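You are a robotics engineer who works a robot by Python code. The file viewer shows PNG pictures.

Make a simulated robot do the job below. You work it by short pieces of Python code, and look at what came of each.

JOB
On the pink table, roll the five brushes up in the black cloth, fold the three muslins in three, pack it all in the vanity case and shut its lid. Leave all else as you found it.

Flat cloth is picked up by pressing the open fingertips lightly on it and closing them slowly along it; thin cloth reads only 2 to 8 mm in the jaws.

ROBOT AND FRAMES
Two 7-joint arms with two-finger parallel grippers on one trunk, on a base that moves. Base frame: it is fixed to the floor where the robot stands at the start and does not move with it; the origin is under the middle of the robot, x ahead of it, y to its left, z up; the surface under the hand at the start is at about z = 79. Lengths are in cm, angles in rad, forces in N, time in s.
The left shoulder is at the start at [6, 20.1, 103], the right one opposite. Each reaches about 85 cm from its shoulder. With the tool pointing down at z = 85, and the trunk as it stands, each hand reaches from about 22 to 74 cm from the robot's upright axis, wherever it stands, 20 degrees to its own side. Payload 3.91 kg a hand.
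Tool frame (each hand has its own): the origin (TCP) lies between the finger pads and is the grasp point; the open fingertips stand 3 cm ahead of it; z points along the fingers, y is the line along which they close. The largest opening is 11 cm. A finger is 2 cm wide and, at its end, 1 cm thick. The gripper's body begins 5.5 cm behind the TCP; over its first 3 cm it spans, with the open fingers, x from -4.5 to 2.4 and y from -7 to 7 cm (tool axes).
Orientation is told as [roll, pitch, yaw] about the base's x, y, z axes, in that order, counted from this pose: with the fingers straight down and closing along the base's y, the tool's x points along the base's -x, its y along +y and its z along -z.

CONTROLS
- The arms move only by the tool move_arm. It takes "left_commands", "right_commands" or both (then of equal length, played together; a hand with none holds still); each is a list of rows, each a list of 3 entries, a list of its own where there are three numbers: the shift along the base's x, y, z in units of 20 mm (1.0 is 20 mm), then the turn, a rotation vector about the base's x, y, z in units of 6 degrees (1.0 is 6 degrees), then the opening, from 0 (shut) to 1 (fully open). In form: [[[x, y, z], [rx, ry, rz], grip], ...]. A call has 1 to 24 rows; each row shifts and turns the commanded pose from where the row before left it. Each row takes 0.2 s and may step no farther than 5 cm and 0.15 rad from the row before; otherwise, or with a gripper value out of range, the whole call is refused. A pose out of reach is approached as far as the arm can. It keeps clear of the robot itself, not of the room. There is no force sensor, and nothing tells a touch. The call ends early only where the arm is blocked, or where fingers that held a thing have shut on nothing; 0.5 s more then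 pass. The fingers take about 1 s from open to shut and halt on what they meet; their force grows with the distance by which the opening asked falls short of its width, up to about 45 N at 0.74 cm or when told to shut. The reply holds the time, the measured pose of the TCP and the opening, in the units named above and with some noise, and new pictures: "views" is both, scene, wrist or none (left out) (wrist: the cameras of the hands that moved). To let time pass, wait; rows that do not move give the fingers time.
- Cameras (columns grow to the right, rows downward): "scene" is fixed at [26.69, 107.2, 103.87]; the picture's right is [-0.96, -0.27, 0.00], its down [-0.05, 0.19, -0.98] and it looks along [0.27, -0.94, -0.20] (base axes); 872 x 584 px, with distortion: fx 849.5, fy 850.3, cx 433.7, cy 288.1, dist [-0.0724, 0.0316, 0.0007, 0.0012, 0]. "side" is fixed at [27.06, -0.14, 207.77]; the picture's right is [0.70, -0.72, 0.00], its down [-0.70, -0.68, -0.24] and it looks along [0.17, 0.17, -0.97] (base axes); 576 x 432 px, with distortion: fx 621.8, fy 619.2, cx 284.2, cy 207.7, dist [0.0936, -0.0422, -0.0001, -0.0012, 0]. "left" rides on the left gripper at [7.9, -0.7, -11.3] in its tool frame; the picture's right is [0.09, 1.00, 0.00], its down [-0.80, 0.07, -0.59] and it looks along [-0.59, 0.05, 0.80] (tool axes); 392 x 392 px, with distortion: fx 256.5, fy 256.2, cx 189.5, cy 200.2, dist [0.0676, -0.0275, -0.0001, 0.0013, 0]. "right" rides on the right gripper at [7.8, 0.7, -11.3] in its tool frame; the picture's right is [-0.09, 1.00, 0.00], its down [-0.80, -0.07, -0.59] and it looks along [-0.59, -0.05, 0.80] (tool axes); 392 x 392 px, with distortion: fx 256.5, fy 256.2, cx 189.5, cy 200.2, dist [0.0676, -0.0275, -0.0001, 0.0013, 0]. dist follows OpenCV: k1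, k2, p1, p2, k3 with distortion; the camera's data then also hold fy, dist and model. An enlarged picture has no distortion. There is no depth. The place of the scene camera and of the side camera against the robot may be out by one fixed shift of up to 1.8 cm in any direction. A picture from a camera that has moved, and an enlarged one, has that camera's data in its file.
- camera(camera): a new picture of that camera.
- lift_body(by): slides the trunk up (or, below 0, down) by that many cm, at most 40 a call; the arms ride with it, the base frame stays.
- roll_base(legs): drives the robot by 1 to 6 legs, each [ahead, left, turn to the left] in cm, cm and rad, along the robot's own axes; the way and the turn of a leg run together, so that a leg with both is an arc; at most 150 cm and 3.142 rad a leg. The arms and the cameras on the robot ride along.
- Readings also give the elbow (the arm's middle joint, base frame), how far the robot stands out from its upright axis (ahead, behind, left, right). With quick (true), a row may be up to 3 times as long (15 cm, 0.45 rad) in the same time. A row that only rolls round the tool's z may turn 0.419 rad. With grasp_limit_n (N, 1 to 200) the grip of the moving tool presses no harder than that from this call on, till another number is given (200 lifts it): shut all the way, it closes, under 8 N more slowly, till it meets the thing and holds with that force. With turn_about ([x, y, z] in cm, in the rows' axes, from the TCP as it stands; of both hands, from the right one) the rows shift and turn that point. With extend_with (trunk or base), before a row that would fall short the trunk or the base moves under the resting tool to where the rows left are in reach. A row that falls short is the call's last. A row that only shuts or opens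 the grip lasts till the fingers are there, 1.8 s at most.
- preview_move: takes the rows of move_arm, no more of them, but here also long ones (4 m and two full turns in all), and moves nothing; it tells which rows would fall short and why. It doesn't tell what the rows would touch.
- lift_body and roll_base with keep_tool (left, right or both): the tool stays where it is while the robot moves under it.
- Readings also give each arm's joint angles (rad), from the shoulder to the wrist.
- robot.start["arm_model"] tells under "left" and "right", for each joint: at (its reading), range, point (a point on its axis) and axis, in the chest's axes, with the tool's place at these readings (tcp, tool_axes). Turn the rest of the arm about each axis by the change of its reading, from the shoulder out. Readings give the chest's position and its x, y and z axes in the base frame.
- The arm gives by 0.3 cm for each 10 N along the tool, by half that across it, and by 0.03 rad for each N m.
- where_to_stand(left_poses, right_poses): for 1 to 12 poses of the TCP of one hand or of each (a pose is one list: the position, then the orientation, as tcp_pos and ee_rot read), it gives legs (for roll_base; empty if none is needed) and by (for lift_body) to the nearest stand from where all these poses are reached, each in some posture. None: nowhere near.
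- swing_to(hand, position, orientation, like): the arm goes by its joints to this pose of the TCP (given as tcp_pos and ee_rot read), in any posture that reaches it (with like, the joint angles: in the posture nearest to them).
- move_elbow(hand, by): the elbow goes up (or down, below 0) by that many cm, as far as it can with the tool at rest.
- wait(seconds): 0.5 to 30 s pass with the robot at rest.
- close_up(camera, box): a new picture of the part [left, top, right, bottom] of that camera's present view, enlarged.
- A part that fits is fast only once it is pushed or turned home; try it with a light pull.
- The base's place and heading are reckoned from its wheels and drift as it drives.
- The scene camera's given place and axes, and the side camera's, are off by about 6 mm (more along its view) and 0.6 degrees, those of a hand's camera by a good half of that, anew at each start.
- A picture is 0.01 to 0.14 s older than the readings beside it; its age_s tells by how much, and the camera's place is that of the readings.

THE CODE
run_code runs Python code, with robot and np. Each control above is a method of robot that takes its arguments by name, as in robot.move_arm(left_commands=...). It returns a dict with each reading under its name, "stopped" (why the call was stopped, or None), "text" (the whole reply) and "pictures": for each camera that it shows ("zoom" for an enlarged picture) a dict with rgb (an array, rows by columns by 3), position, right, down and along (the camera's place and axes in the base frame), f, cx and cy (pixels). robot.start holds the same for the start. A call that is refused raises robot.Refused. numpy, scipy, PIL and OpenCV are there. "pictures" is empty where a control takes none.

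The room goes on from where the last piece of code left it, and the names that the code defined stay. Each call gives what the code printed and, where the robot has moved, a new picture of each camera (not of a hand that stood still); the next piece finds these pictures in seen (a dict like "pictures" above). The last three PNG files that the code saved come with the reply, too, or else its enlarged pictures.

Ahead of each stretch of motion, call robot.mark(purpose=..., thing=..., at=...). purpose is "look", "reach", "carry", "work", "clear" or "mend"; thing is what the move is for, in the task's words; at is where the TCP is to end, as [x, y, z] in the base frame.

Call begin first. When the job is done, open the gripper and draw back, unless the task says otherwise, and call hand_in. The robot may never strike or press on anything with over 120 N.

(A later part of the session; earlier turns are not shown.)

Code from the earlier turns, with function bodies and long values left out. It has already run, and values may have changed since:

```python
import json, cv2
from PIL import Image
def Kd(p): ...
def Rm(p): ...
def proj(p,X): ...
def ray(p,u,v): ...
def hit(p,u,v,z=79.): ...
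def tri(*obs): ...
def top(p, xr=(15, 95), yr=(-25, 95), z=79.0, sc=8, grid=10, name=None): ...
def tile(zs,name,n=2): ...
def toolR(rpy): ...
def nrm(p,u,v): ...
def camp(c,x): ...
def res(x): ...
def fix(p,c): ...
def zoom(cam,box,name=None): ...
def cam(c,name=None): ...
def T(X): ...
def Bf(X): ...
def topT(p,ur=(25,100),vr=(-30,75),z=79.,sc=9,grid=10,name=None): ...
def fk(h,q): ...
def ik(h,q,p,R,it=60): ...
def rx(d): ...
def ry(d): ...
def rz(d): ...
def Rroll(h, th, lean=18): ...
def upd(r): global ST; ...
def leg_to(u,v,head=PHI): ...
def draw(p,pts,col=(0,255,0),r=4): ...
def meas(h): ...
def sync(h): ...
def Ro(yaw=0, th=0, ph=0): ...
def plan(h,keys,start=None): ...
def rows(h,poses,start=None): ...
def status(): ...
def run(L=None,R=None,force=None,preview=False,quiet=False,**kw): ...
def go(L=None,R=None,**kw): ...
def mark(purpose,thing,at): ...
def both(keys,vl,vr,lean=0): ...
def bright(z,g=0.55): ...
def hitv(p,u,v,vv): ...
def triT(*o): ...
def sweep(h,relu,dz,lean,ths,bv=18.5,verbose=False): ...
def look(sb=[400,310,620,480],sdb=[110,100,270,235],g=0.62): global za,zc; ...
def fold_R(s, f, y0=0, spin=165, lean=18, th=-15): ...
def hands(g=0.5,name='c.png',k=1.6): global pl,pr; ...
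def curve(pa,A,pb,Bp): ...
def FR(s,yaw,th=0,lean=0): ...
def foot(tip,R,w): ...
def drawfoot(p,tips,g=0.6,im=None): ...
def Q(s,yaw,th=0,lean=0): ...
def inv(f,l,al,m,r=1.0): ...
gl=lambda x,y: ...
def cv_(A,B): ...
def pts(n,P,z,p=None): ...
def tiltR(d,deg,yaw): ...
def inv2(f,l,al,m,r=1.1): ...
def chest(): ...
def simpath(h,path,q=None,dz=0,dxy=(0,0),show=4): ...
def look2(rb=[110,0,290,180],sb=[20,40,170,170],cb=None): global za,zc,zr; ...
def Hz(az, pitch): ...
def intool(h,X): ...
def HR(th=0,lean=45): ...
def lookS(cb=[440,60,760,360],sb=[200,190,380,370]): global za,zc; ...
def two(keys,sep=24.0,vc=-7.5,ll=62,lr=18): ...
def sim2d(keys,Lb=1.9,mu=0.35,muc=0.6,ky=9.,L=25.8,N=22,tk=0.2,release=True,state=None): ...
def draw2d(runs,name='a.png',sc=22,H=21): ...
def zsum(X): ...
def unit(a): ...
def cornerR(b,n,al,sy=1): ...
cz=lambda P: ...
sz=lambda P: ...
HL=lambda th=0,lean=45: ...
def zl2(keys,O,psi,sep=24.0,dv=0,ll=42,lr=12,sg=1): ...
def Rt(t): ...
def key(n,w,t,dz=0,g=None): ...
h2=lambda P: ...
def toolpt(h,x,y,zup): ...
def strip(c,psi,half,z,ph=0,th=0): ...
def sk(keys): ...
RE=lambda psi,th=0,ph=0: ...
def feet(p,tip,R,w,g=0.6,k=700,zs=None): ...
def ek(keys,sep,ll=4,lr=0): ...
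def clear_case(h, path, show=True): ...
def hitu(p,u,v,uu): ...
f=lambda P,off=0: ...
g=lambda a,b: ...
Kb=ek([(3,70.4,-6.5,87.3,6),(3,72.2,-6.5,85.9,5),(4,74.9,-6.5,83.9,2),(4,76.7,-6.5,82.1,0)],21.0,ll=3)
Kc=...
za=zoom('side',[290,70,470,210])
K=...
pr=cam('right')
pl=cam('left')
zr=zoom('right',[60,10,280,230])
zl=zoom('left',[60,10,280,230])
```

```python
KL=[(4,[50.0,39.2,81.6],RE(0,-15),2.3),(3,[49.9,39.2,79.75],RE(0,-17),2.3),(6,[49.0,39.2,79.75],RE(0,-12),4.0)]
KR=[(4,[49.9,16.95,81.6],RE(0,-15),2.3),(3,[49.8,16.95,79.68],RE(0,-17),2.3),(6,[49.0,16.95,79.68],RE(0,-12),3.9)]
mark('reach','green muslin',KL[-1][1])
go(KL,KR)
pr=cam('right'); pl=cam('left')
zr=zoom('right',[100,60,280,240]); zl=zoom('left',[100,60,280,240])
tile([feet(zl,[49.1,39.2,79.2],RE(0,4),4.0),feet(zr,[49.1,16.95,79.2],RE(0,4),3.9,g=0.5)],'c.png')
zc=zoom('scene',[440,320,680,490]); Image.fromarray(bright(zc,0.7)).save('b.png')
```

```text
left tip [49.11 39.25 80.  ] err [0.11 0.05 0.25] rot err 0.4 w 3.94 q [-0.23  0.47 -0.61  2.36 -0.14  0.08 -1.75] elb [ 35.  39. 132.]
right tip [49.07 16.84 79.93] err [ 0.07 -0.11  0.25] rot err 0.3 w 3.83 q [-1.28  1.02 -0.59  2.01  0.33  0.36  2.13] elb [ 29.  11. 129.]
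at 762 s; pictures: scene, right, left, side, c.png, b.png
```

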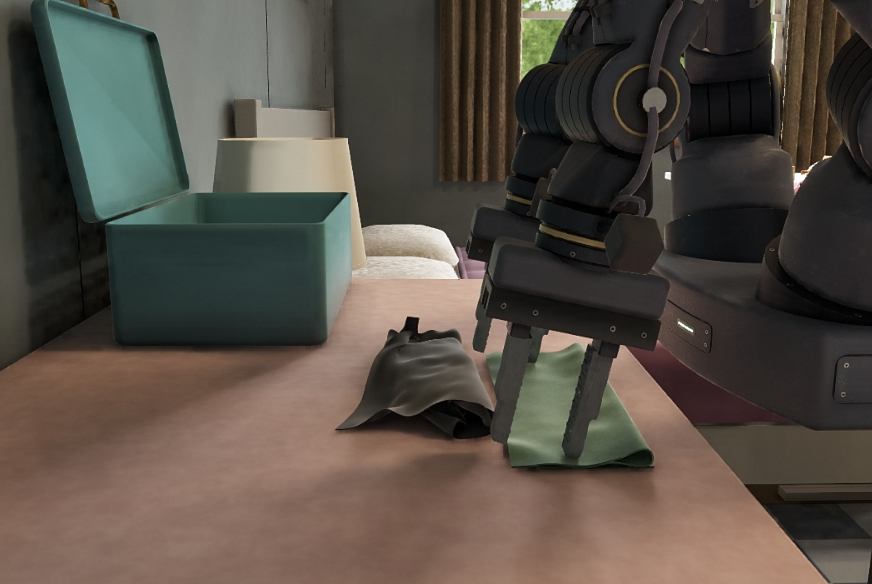

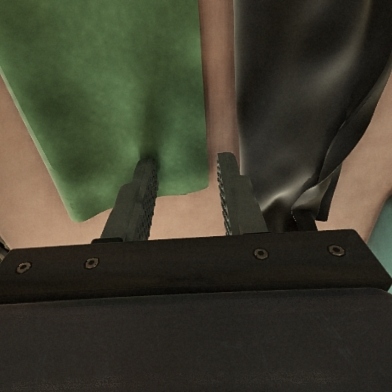

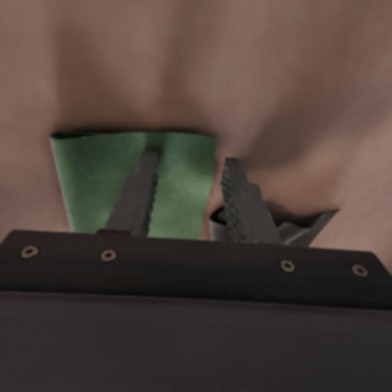

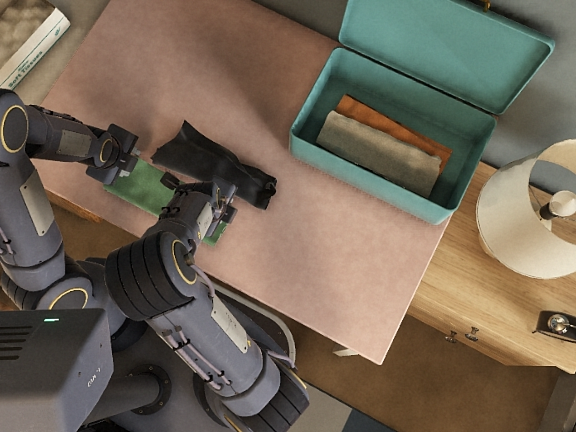

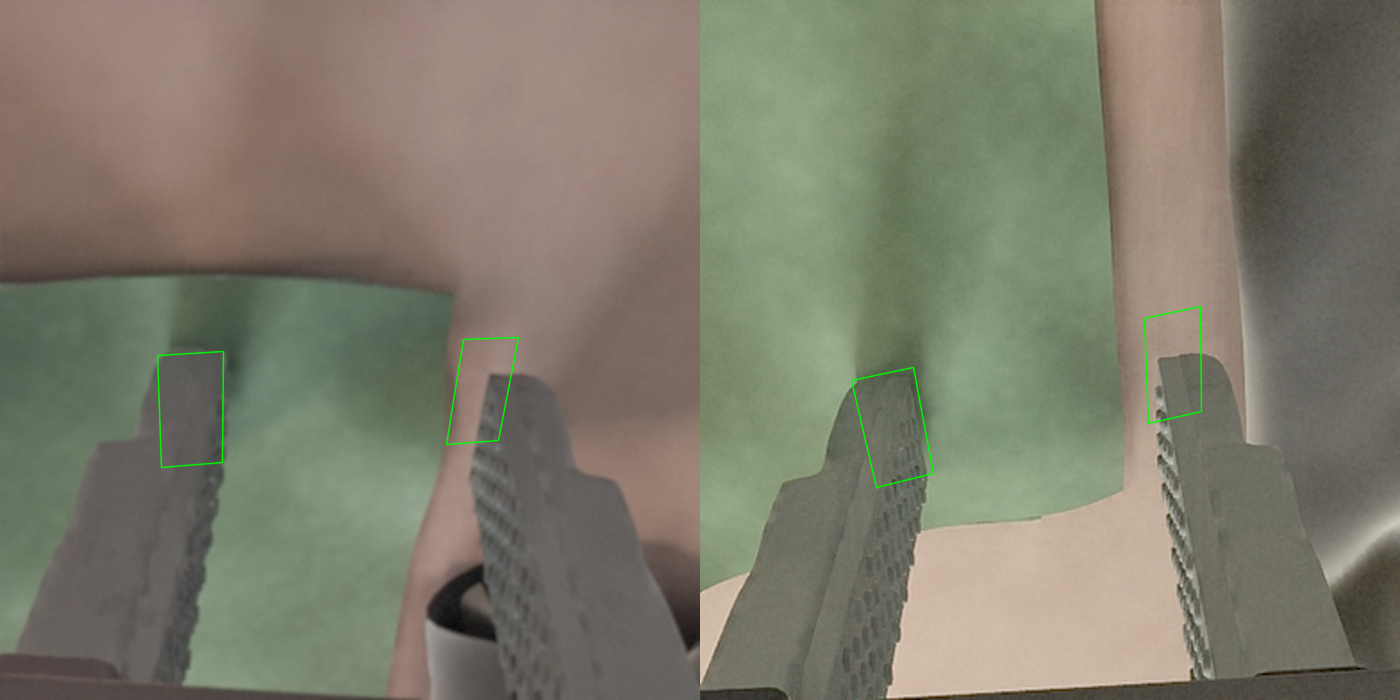

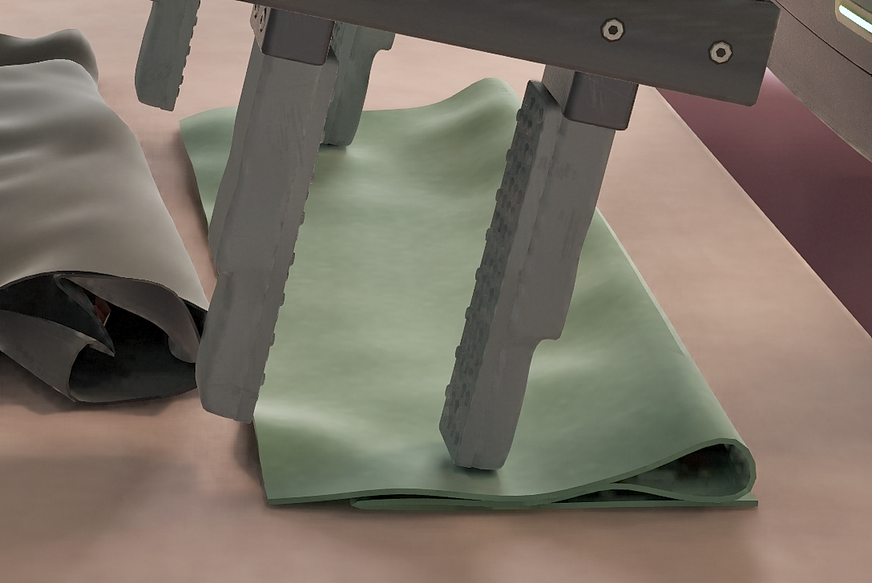

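```python
KL=[(2,[48.9,39.2,80.9],RE(0,-6),4.9),(2,[48.55,39.2,80.6],RE(0,2),5.2),(2,[48.55,39.2,78.9],RE(0,3.1),5.2),(1,None,None,5.0),(4,[47.8,39.2,78.9],RE(0,4),3.4),(4,[47.05,39.2,78.9],RE(0,5.6),1.9),(3,[46.45,39.2,78.93],RE(0,7.5),0.7),(2,[46.25,39.2,78.93],RE(0,8),0)]
KR=[(2,[48.8,17.0,80.8],RE(0,-6),4.8),(2,[48.4,17.05,80.5],RE(0,2),5.0),(2,[48.4,17.05,78.85],RE(0,3.2),5.0),(1,None,None,4.8),(4,[47.7,17.05,78.85],RE(0,4),3.3),(4,[47.0,17.05,78.85],RE(0,5.6),1.9),(3,[46.4,17.05,78.88],RE(0,7.5),0.7),(2,[46.2,17.05,78.88],RE(0,8),0)]
mark('reach','green muslin',KL[-1][1])
go(KL,KR)
pr=cam('right'); pl=cam('left')
zr=zoom('right',[100,60,280,240]); zl=zoom('left',[100,60,280,240])
tile([cv2.resize(bright(p,0.6),(700,700),interpolation=cv2.INTER_CUBIC) for p in(zl,zr)],'c.png')
zc=zoom('scene',[480,350,680,490]); Image.fromarray(bright(zc,0.7)).save('b.png')
```

```text
left tip [46.39 39.19 79.31] err [ 0.14 -0.01  0.38] rot err 0.2 w 0.31 q [-0.27  0.58 -0.63  2.18 -0.09  0.52 -1.75] elb [ 38.  36. 131.]
right tip [46.32 17.02 79.27] err [ 0.12 -0.03  0.39] rot err 0.5 w 0.36 q [-1.06  1.02 -0.47  1.86  0.35  0.7   2.01] elb [ 34.   9. 128.]
at 767 s; pictures: scene, right, left, side, c.png, b.png
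```

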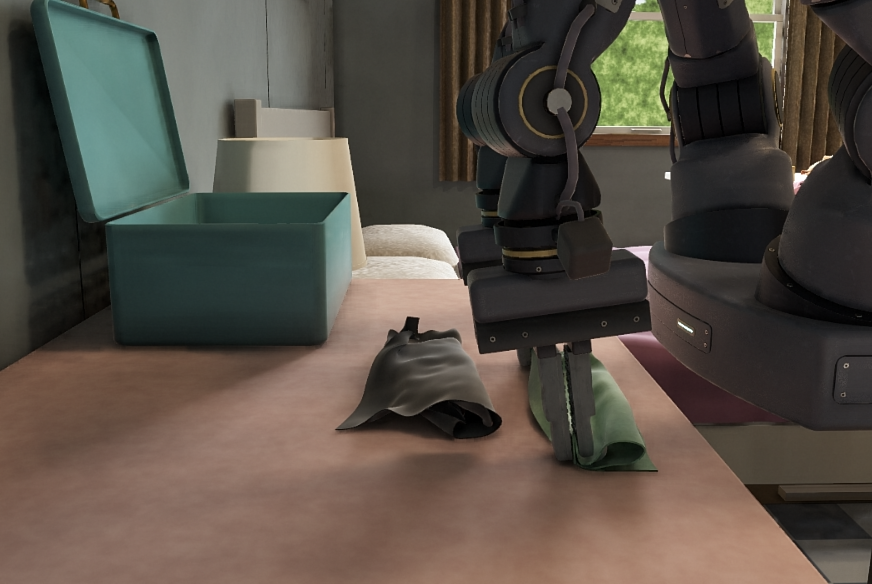

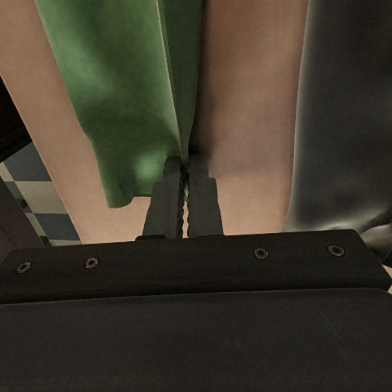

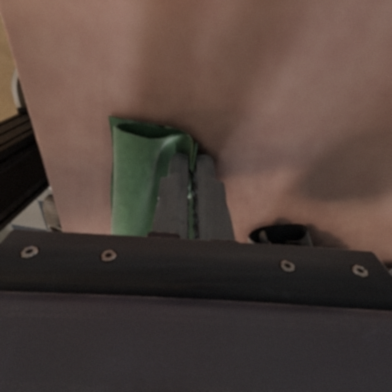

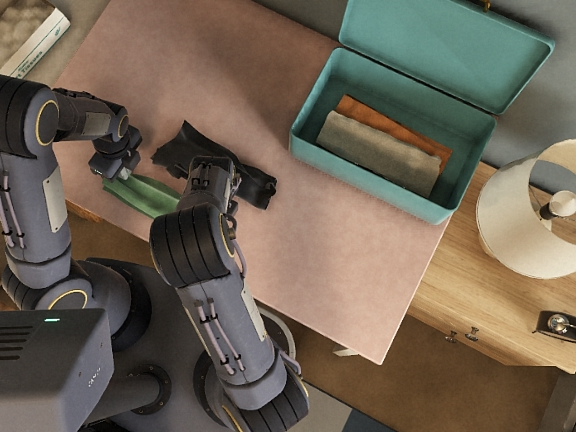

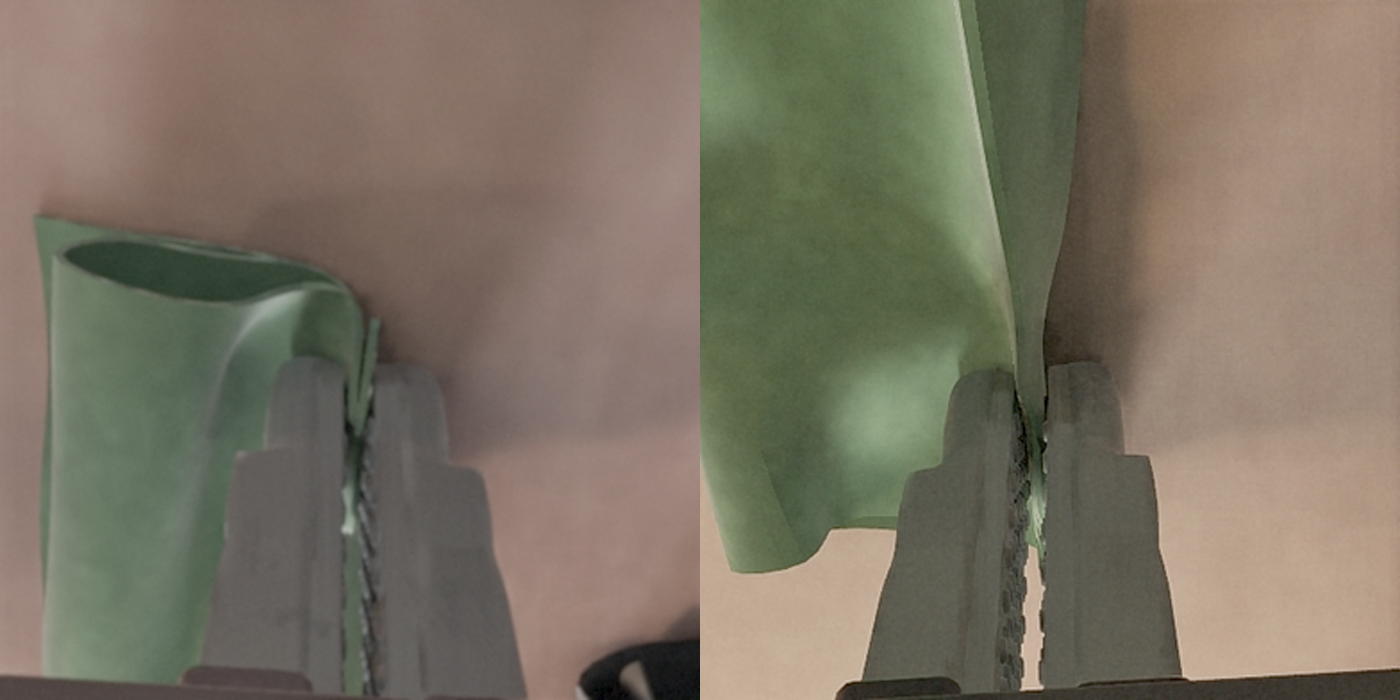

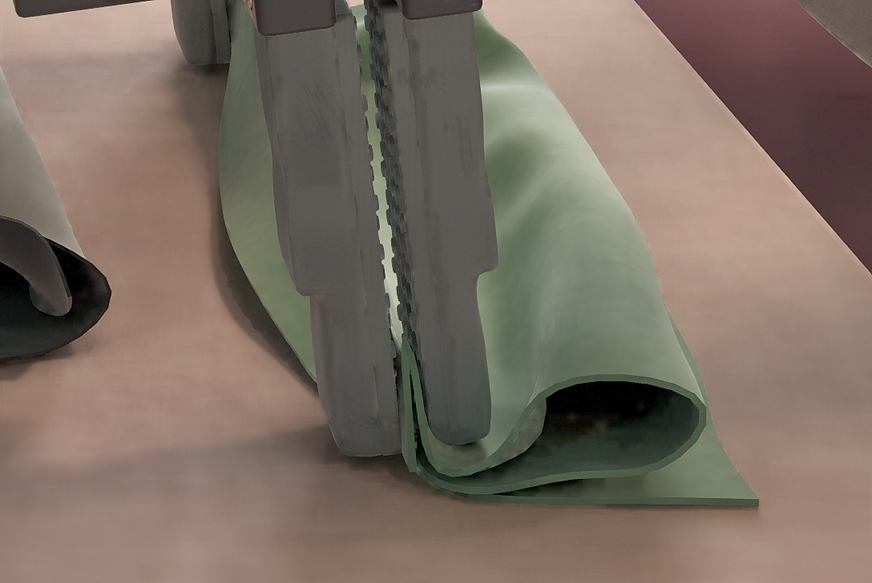

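```python
K=ek([(4,46.1,28.1,83.0,5)],21.9,ll=0)
mark('carry','green muslin',K[0][-1][1])
go(*K)
zr=zoom('right',[100,20,300,220]); Image.fromarray(bright(zr,0.6)).resize((784,784),Image.BICUBIC).save('c.png')
zc=zoom('scene',[470,300,710,490]); Image.fromarray(bright(zc,0.7)).save('b.png')
```

```text
left tip [46.11 39.06 83.04] err [0.01 0.01 0.04] rot err 0.3 w 0.3 q [-0.39  0.43 -0.7   2.22 -0.17  0.58 -1.69] elb [ 33.  37. 134.]
right tip [46.13 17.02 83.16] err [ 0.03 -0.13  0.16] rot err 0.4 w 0.34 q [-1.15  0.92 -0.53  1.89  0.32  0.75  2.06] elb [ 31.   7. 131.]
at 768 s; pictures: scene, right, left, side, c.png, b.png
```

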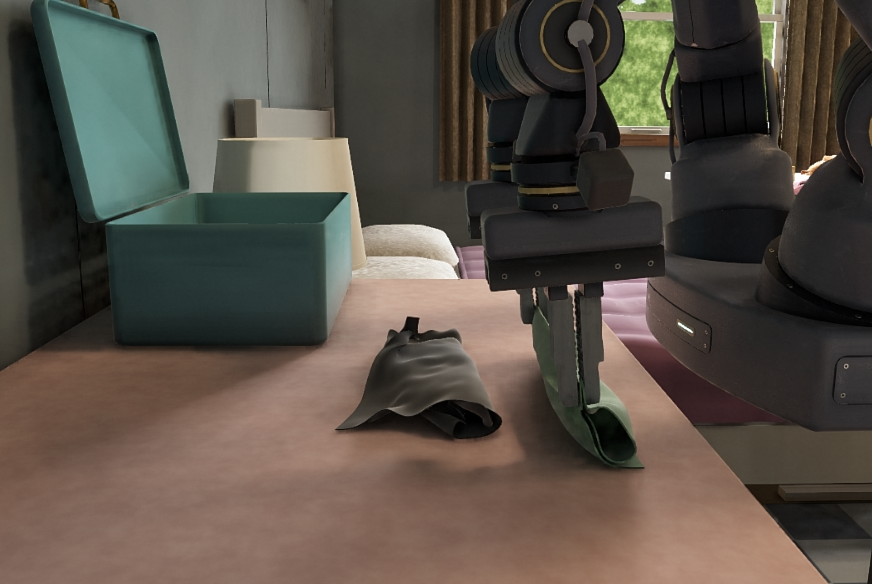

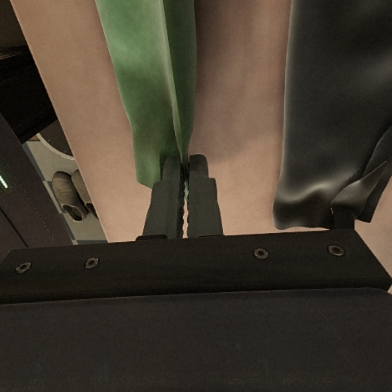

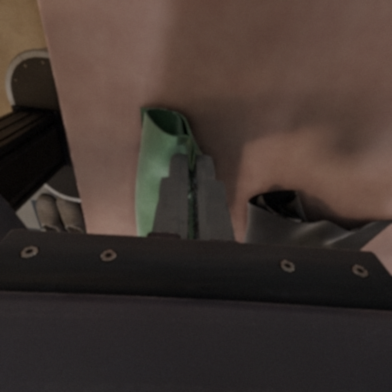

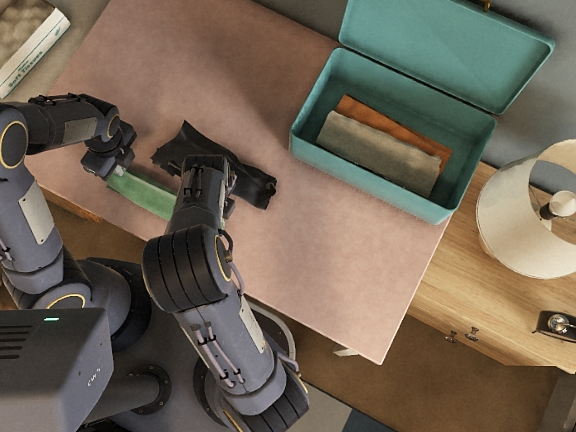

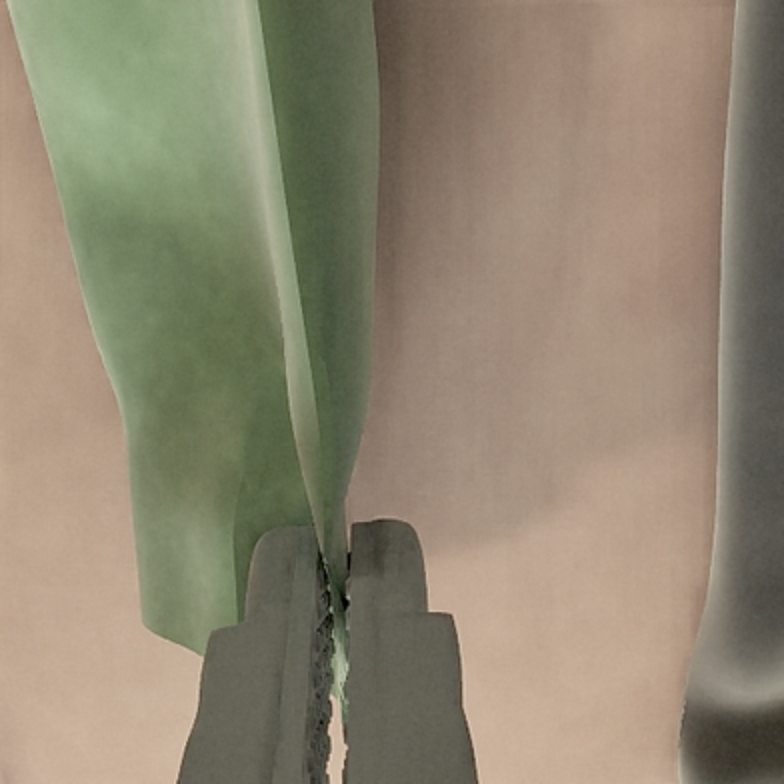

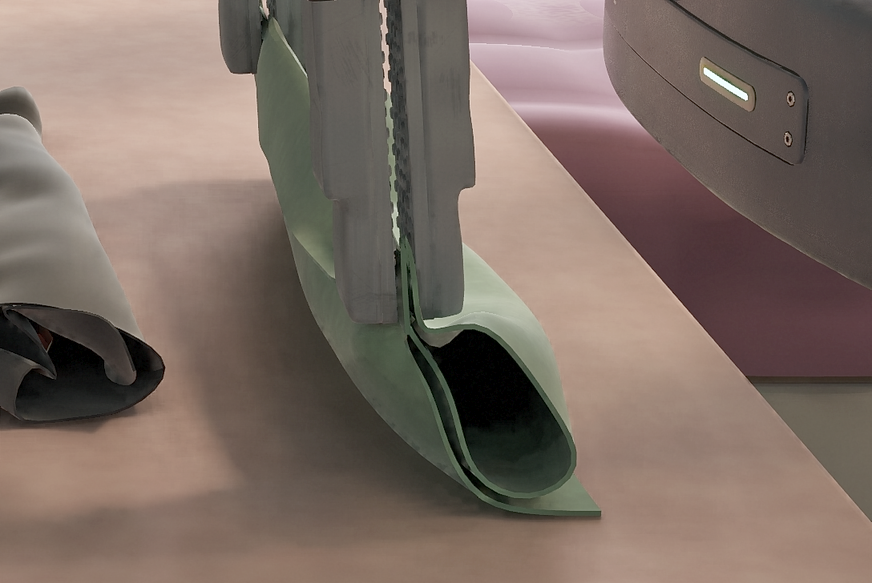

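```python
K=ek([(5,47.5,26.5,92.0,2),(5,54,14,100.5,-3),(8,69.0,-6.0,101.0,-3),(5,70.3,-6.5,91.0,4),(3,70.3,-6.5,87.6,6)],21.9,ll=3)
Kb=ek([(3,70.7,-6.5,85.9,6),(3,72.3,-6.5,85.0,5),(3,74.3,-6.5,83.9,3),(3,75.7,-6.5,82.7,1)],21.9,ll=3)
Kc=ek([(5,77.2,-6.5,82.7,-2,dict(g=3.4)),(2,77.7,-6.5,85,-4,dict(g=3.4)),(4,76.5,-6.0,95,-6,dict(g=3.6))],21.9,ll=3)
for h,i in(('left',0),('right',1)):
    P=plan(h,K[i]+Kb[i]+Kc[i]); simpath(h,P,show=10); c=clear_case(h,P); assert c.min()>0.9
mark('carry','green muslin',K[0][-1][1])
go(*K)
za=zoom('side',[290,70,470,210]); Image.fromarray(bright(za,0.55)).resize((1152,870),Image.BICUBIC).save('a.png')
hands(0.5)
```

```text
9 [ 54.  25. 100.] q [-0.82  0.19 -0.55  1.89 -0.22  1.12 -1.2 ] e 0.000 elb [ 26.  37. 136.] wr [ 53.  26. 124.]
19 [70.  5. 98.] q [-0.72  0.96 -0.39  0.98  0.05  1.37 -1.11] e 0.000 elb [ 42.  20. 127.] wr [ 70.   6. 122.]
29 [71.  4. 86.] q [-0.6   1.18 -0.34  0.94  0.1   1.25 -1.16] e 0.000 elb [ 47.  18. 121.] wr [ 73.   6. 109.]
39 [76.  4. 83.] q [-0.55  1.31 -0.36  0.76  0.09  1.2  -1.18] e 0.000 elb [ 49.  17. 117.] wr [ 76.   6. 106.]
48 [76.  5. 95.] q [-0.64  1.1  -0.4   0.79  0.05  1.3  -1.16] e 0.000 elb [ 46.  19. 123.] wr [ 74.   6. 118.]
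left clearance front/back/left/right/lid [ 1.7  5.1  3.1 24.3  5.8] rows [24 43 42 42 43]
9 [ 54.   3. 100.] q [-1.24  0.43 -0.86  1.81 -0.04  1.13  1.98] e 0.000 elb [ 26.  -8. 136.] wr [ 53.   3. 124.]
19 [ 70. -17.  98.] q [-0.47  0.68 -0.81  1.26  0.13  1.29  1.34] e 0.000 elb [ 41. -10. 130.] wr [ 70. -17. 122.]
29 [ 71. -17.  86.] q [-0.3   0.92 -0.73  1.23  0.21  1.16  1.3 ] e 0.000 elb [ 47. -10. 124.] wr [ 73. -17. 109.]
39 [ 76. -17.  83.] q [-0.23  1.03 -0.69  1.09  0.26  1.08  1.3 ] e 0.000 elb [ 50. -10. 121.] wr [ 76. -17. 106.]
48 [ 76. -17.  95.] q [-0.35  0.82 -0.75  1.09  0.21  1.2   1.33] e 0.000 elb [ 45. -10. 127.] wr [ 74. -17. 118.]
right clearance front/back/left/right/lid [ 1.7  5.1 14.4  2.2  5.9] rows [24 43  0 42 43]
left tip [70.33  4.42 87.6 ] err [ 0.03 -0.03 -0.  ] rot err 0.5 w 0.3 q [-0.63  1.19 -0.38  0.9   0.12  1.31 -1.15] elb [ 46.  18. 121.]
right tip [ 70.26 -17.53  87.71] err [-0.04 -0.08  0.11] rot err 0.5 w 0.34 q [-0.28  0.91 -0.74  1.22  0.21  1.2   1.29] elb [ 46.  -9. 125.]
at 776 s; pictures: scene, right, left, side, a.png, c.png
```

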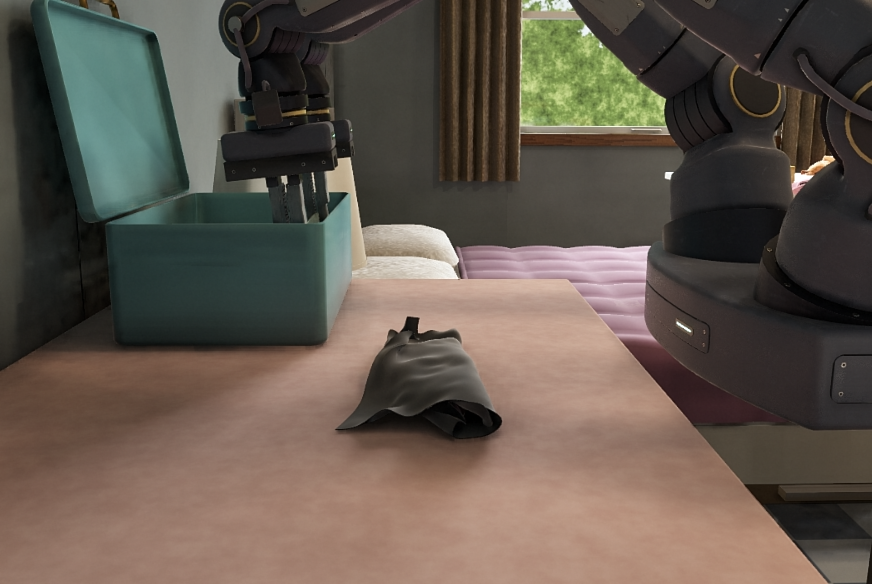

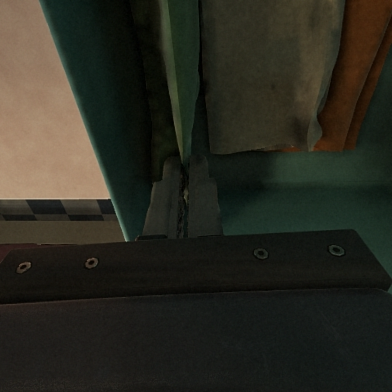

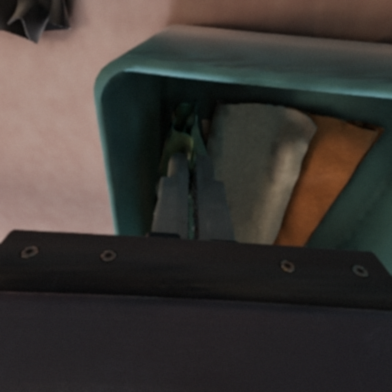

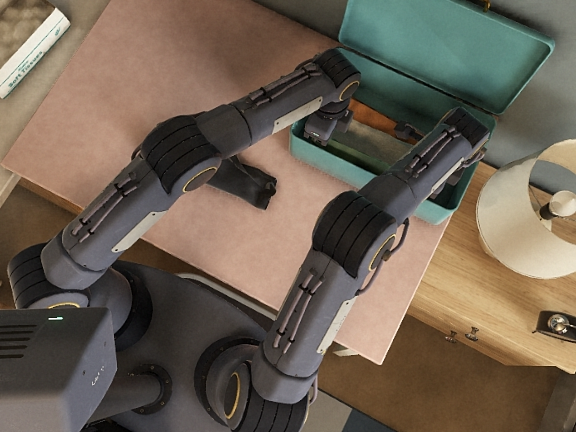

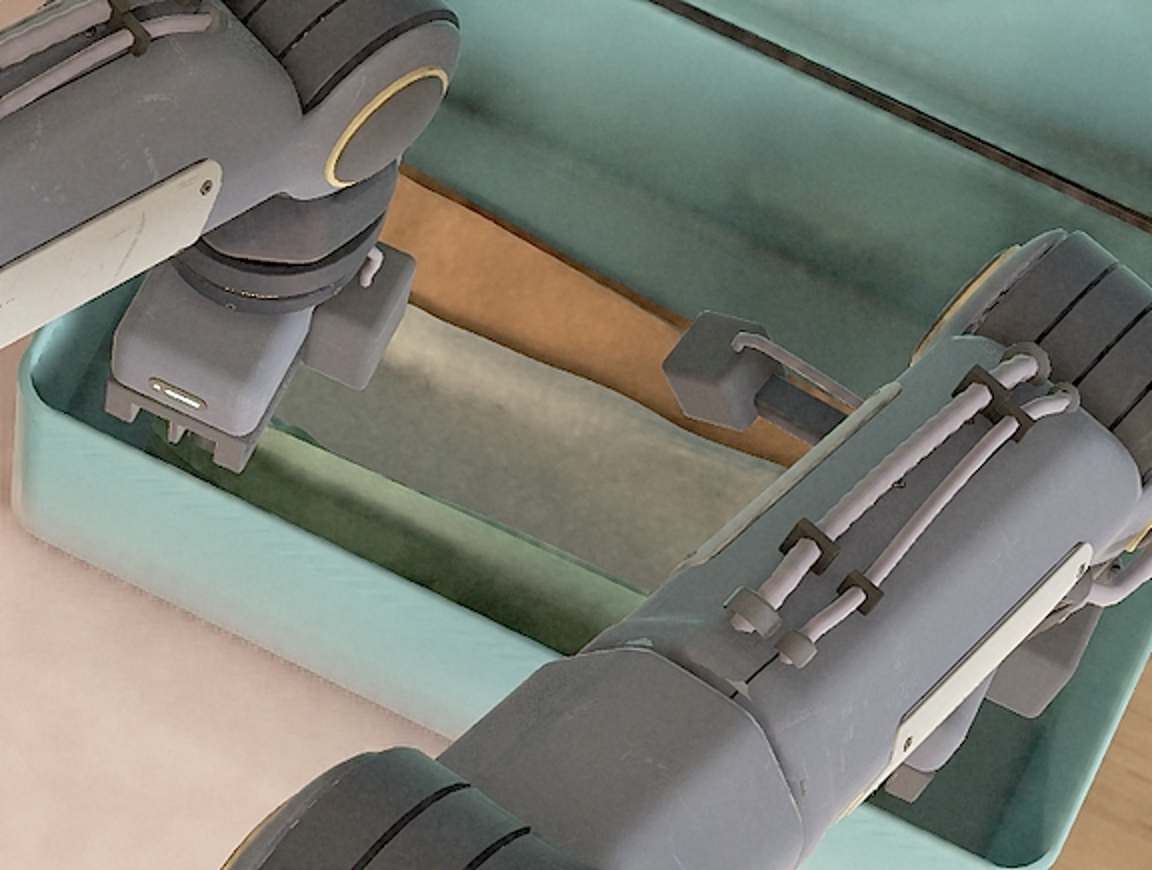

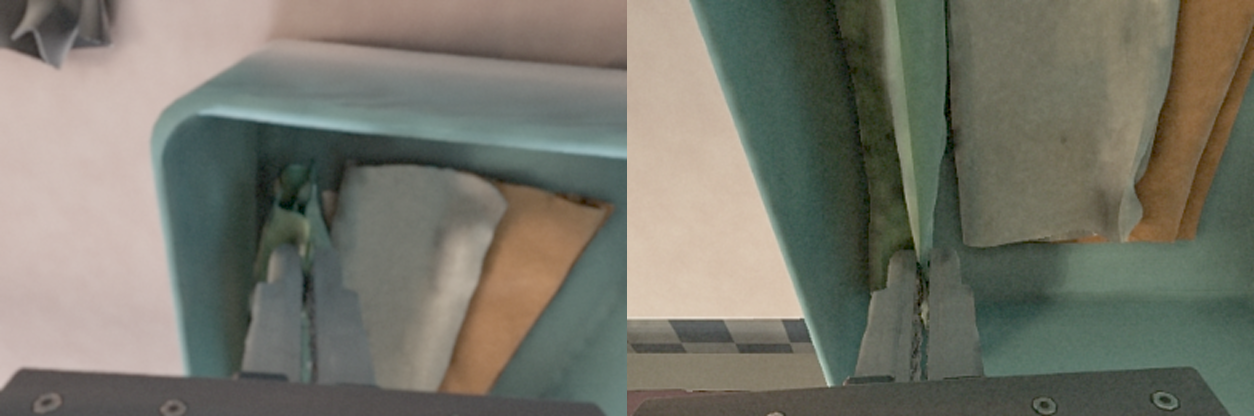

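```python
zr=zoom('right',[130,60,250,180]); zl=zoom('left',[140,75,240,175])
tile([cv2.resize(bright(p,0.4),(700,700),interpolation=cv2.INTER_CUBIC) for p in(zl,zr)],'c.png')
```

```text
at 776 s; pictures: c.png
```

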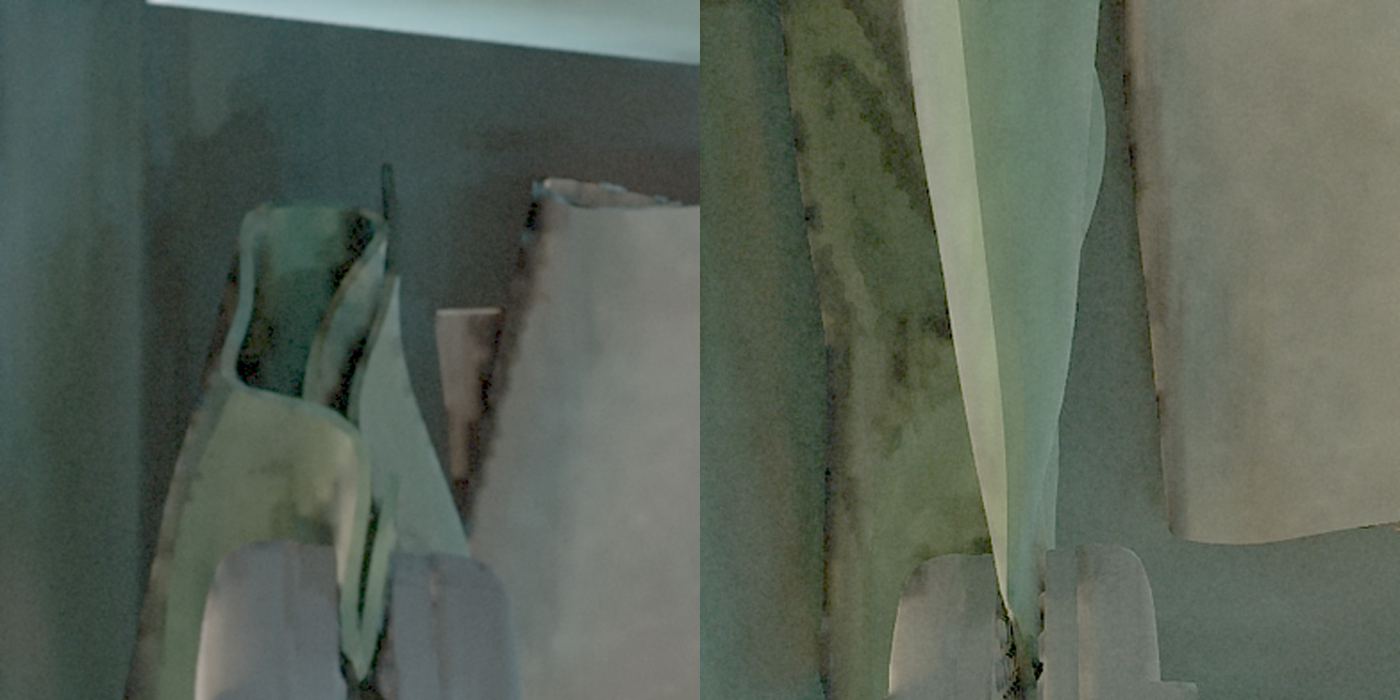

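```python
Kb=ek([(3,70.9,-6.5,86.1,6),(3,72.5,-6.5,85.1,5),(3,74.4,-6.5,84.0,3),(3,75.8,-6.5,82.8,1)],21.9,ll=3)
for h,i in(('left',0),('right',1)):
    c=clear_case(h,plan(h,Kb[i]+Kc[i])); assert c.min()>0.9
mark('carry','green muslin',Kb[0][-1][1])
go(*Kb)
za=zoom('side',[300,90,440,200]); Image.fromarray(bright(za,0.5)).resize((1152,870),Image.BICUBIC).save('a.png')
zr=zoom('right',[70,20,290,240]); zl=zoom('left',[90,90,250,250])
tile([cv2.resize(bright(p,0.4),(700,700),interpolation=cv2.INTER_CUBIC) for p in(zl,zr)],'c.png')
```

```text
left clearance front/back/left/right/lid [ 1.9  5.1  3.1 24.3  5.8] rows [ 0 17 16 16 17]
right clearance front/back/left/right/lid [ 1.9  5.1 18.2  2.2  5.9] rows [ 0 17 16 16 17]
left tip [75.78  4.45 82.77] err [-0.02 -0.   -0.03] rot err 0.1 w 0.3 q [-0.54  1.36 -0.37  0.69  0.1   1.25 -1.18] elb [ 49.  18. 116.]
right tip [ 75.77 -17.57  82.93] err [-0.03 -0.12  0.13] rot err 0.3 w 0.34 q [-0.19  1.05 -0.68  1.06  0.26  1.1   1.28] elb [ 49. -10. 120.]
at 779 s; pictures: scene, right, left, side, a.png, c.png
```

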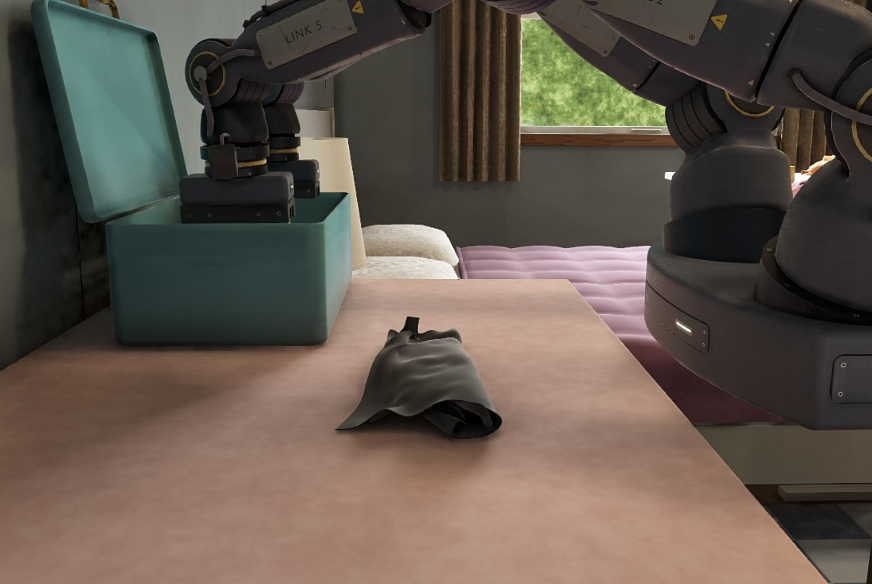

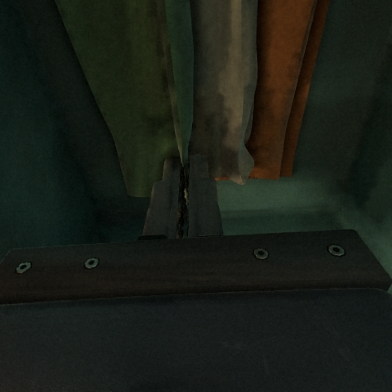

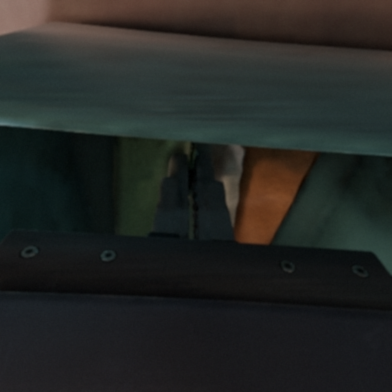

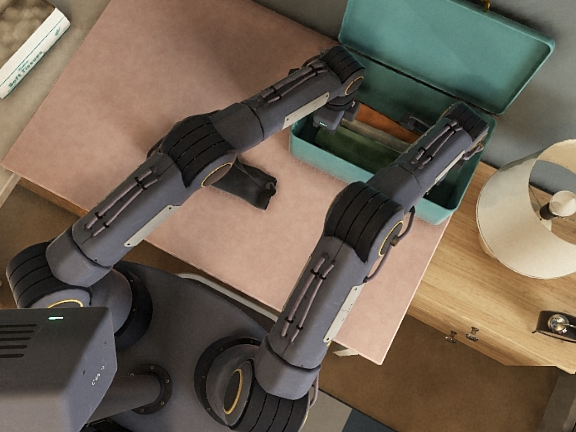

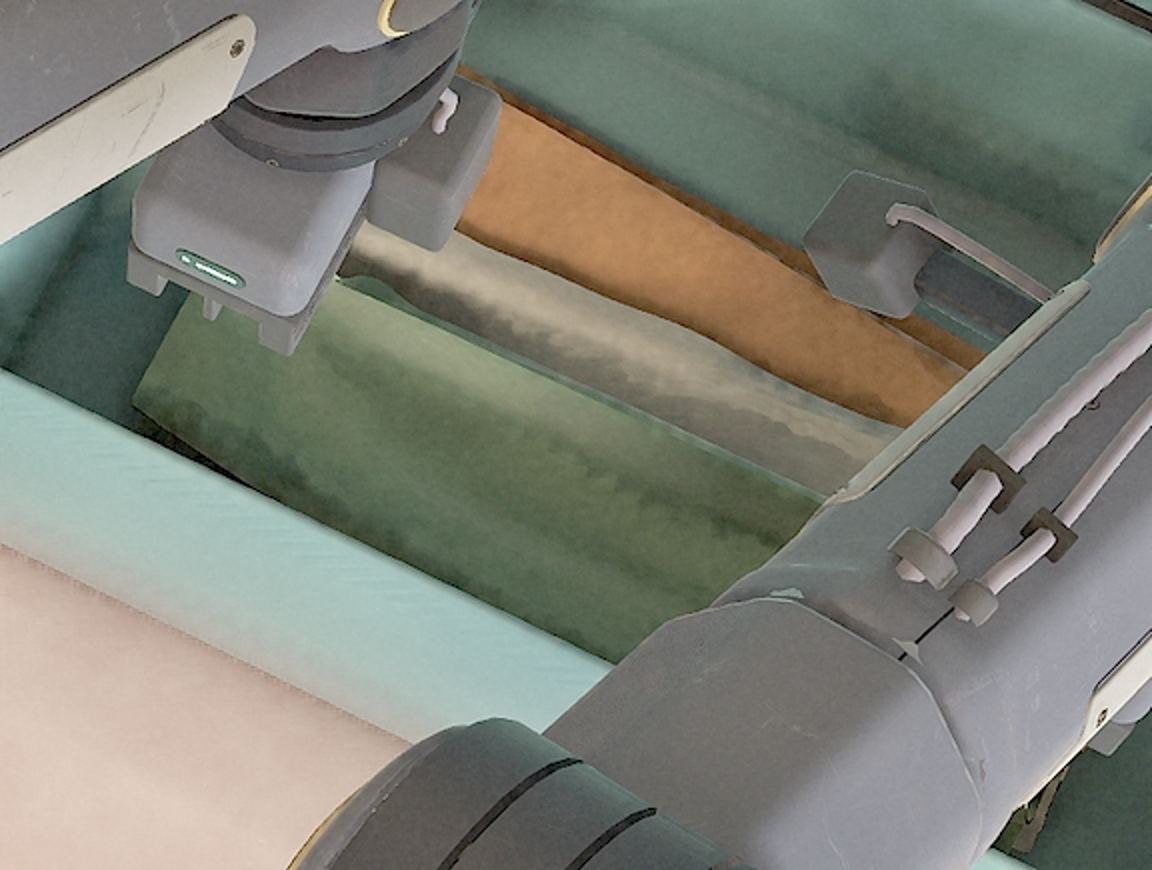

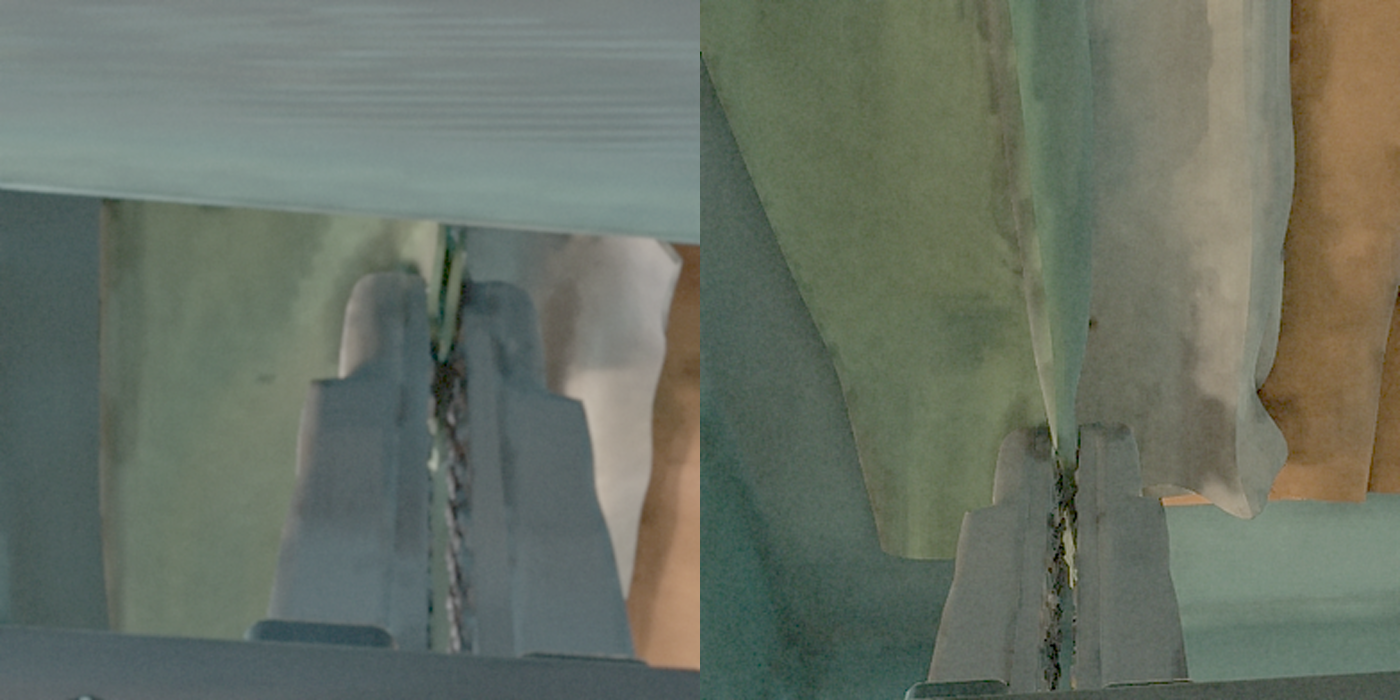

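```python
Kc=ek([(2,76.0,-6.5,82.9,0,dict(g=2.0)),(4,77.3,-6.5,83.0,-2,dict(g=4.2)),(2,77.7,-6.5,85.5,-4,dict(g=4.2)),(4,76.0,-6.0,95,-6,dict(g=4.2))],21.9,ll=3)
for h,i in(('left',0),('right',1)):
    c=clear_case(h,plan(h,Kc[i])); assert c.min()>0.9
mark('clear','green muslin',Kc[0][-1][1])
go(*Kc)
za=zoom('side',[290,70,470,210]); Image.fromarray(bright(za,0.5)).resize((1152,870),Image.BICUBIC).save('a.png')
zr=zoom('right',[70,0,250,180]); zl=zoom('left',[100,40,280,220])
tile([cv2.resize(bright(p,0.45),(700,700),interpolation=cv2.INTER_CUBIC) for p in(zl,zr)],'c.png')
```

```text
left clearance front/back/left/right/lid [ 2.9  5.1  3.1 24.3  5.6] rows [0 6 0 0 6]
right clearance front/back/left/right/lid [ 3.   5.1 18.3  2.3  5.8] rows [0 5 0 0 5]
left tip [75.9   5.01 95.05] err [-0.1   0.06  0.05] rot err 0.3 w 4.25 q [-0.65  1.14 -0.43  0.76  0.07  1.31 -1.16] elb [ 45.  19. 123.]
right tip [ 76.05 -17.06  95.11] err [ 0.05 -0.11  0.11] rot err 0.3 w 4.19 q [-0.31  0.83 -0.73  1.09  0.21  1.18  1.31] elb [ 44.  -9. 127.]
at 783 s; pictures: scene, right, left, side, a.png, c.png
```

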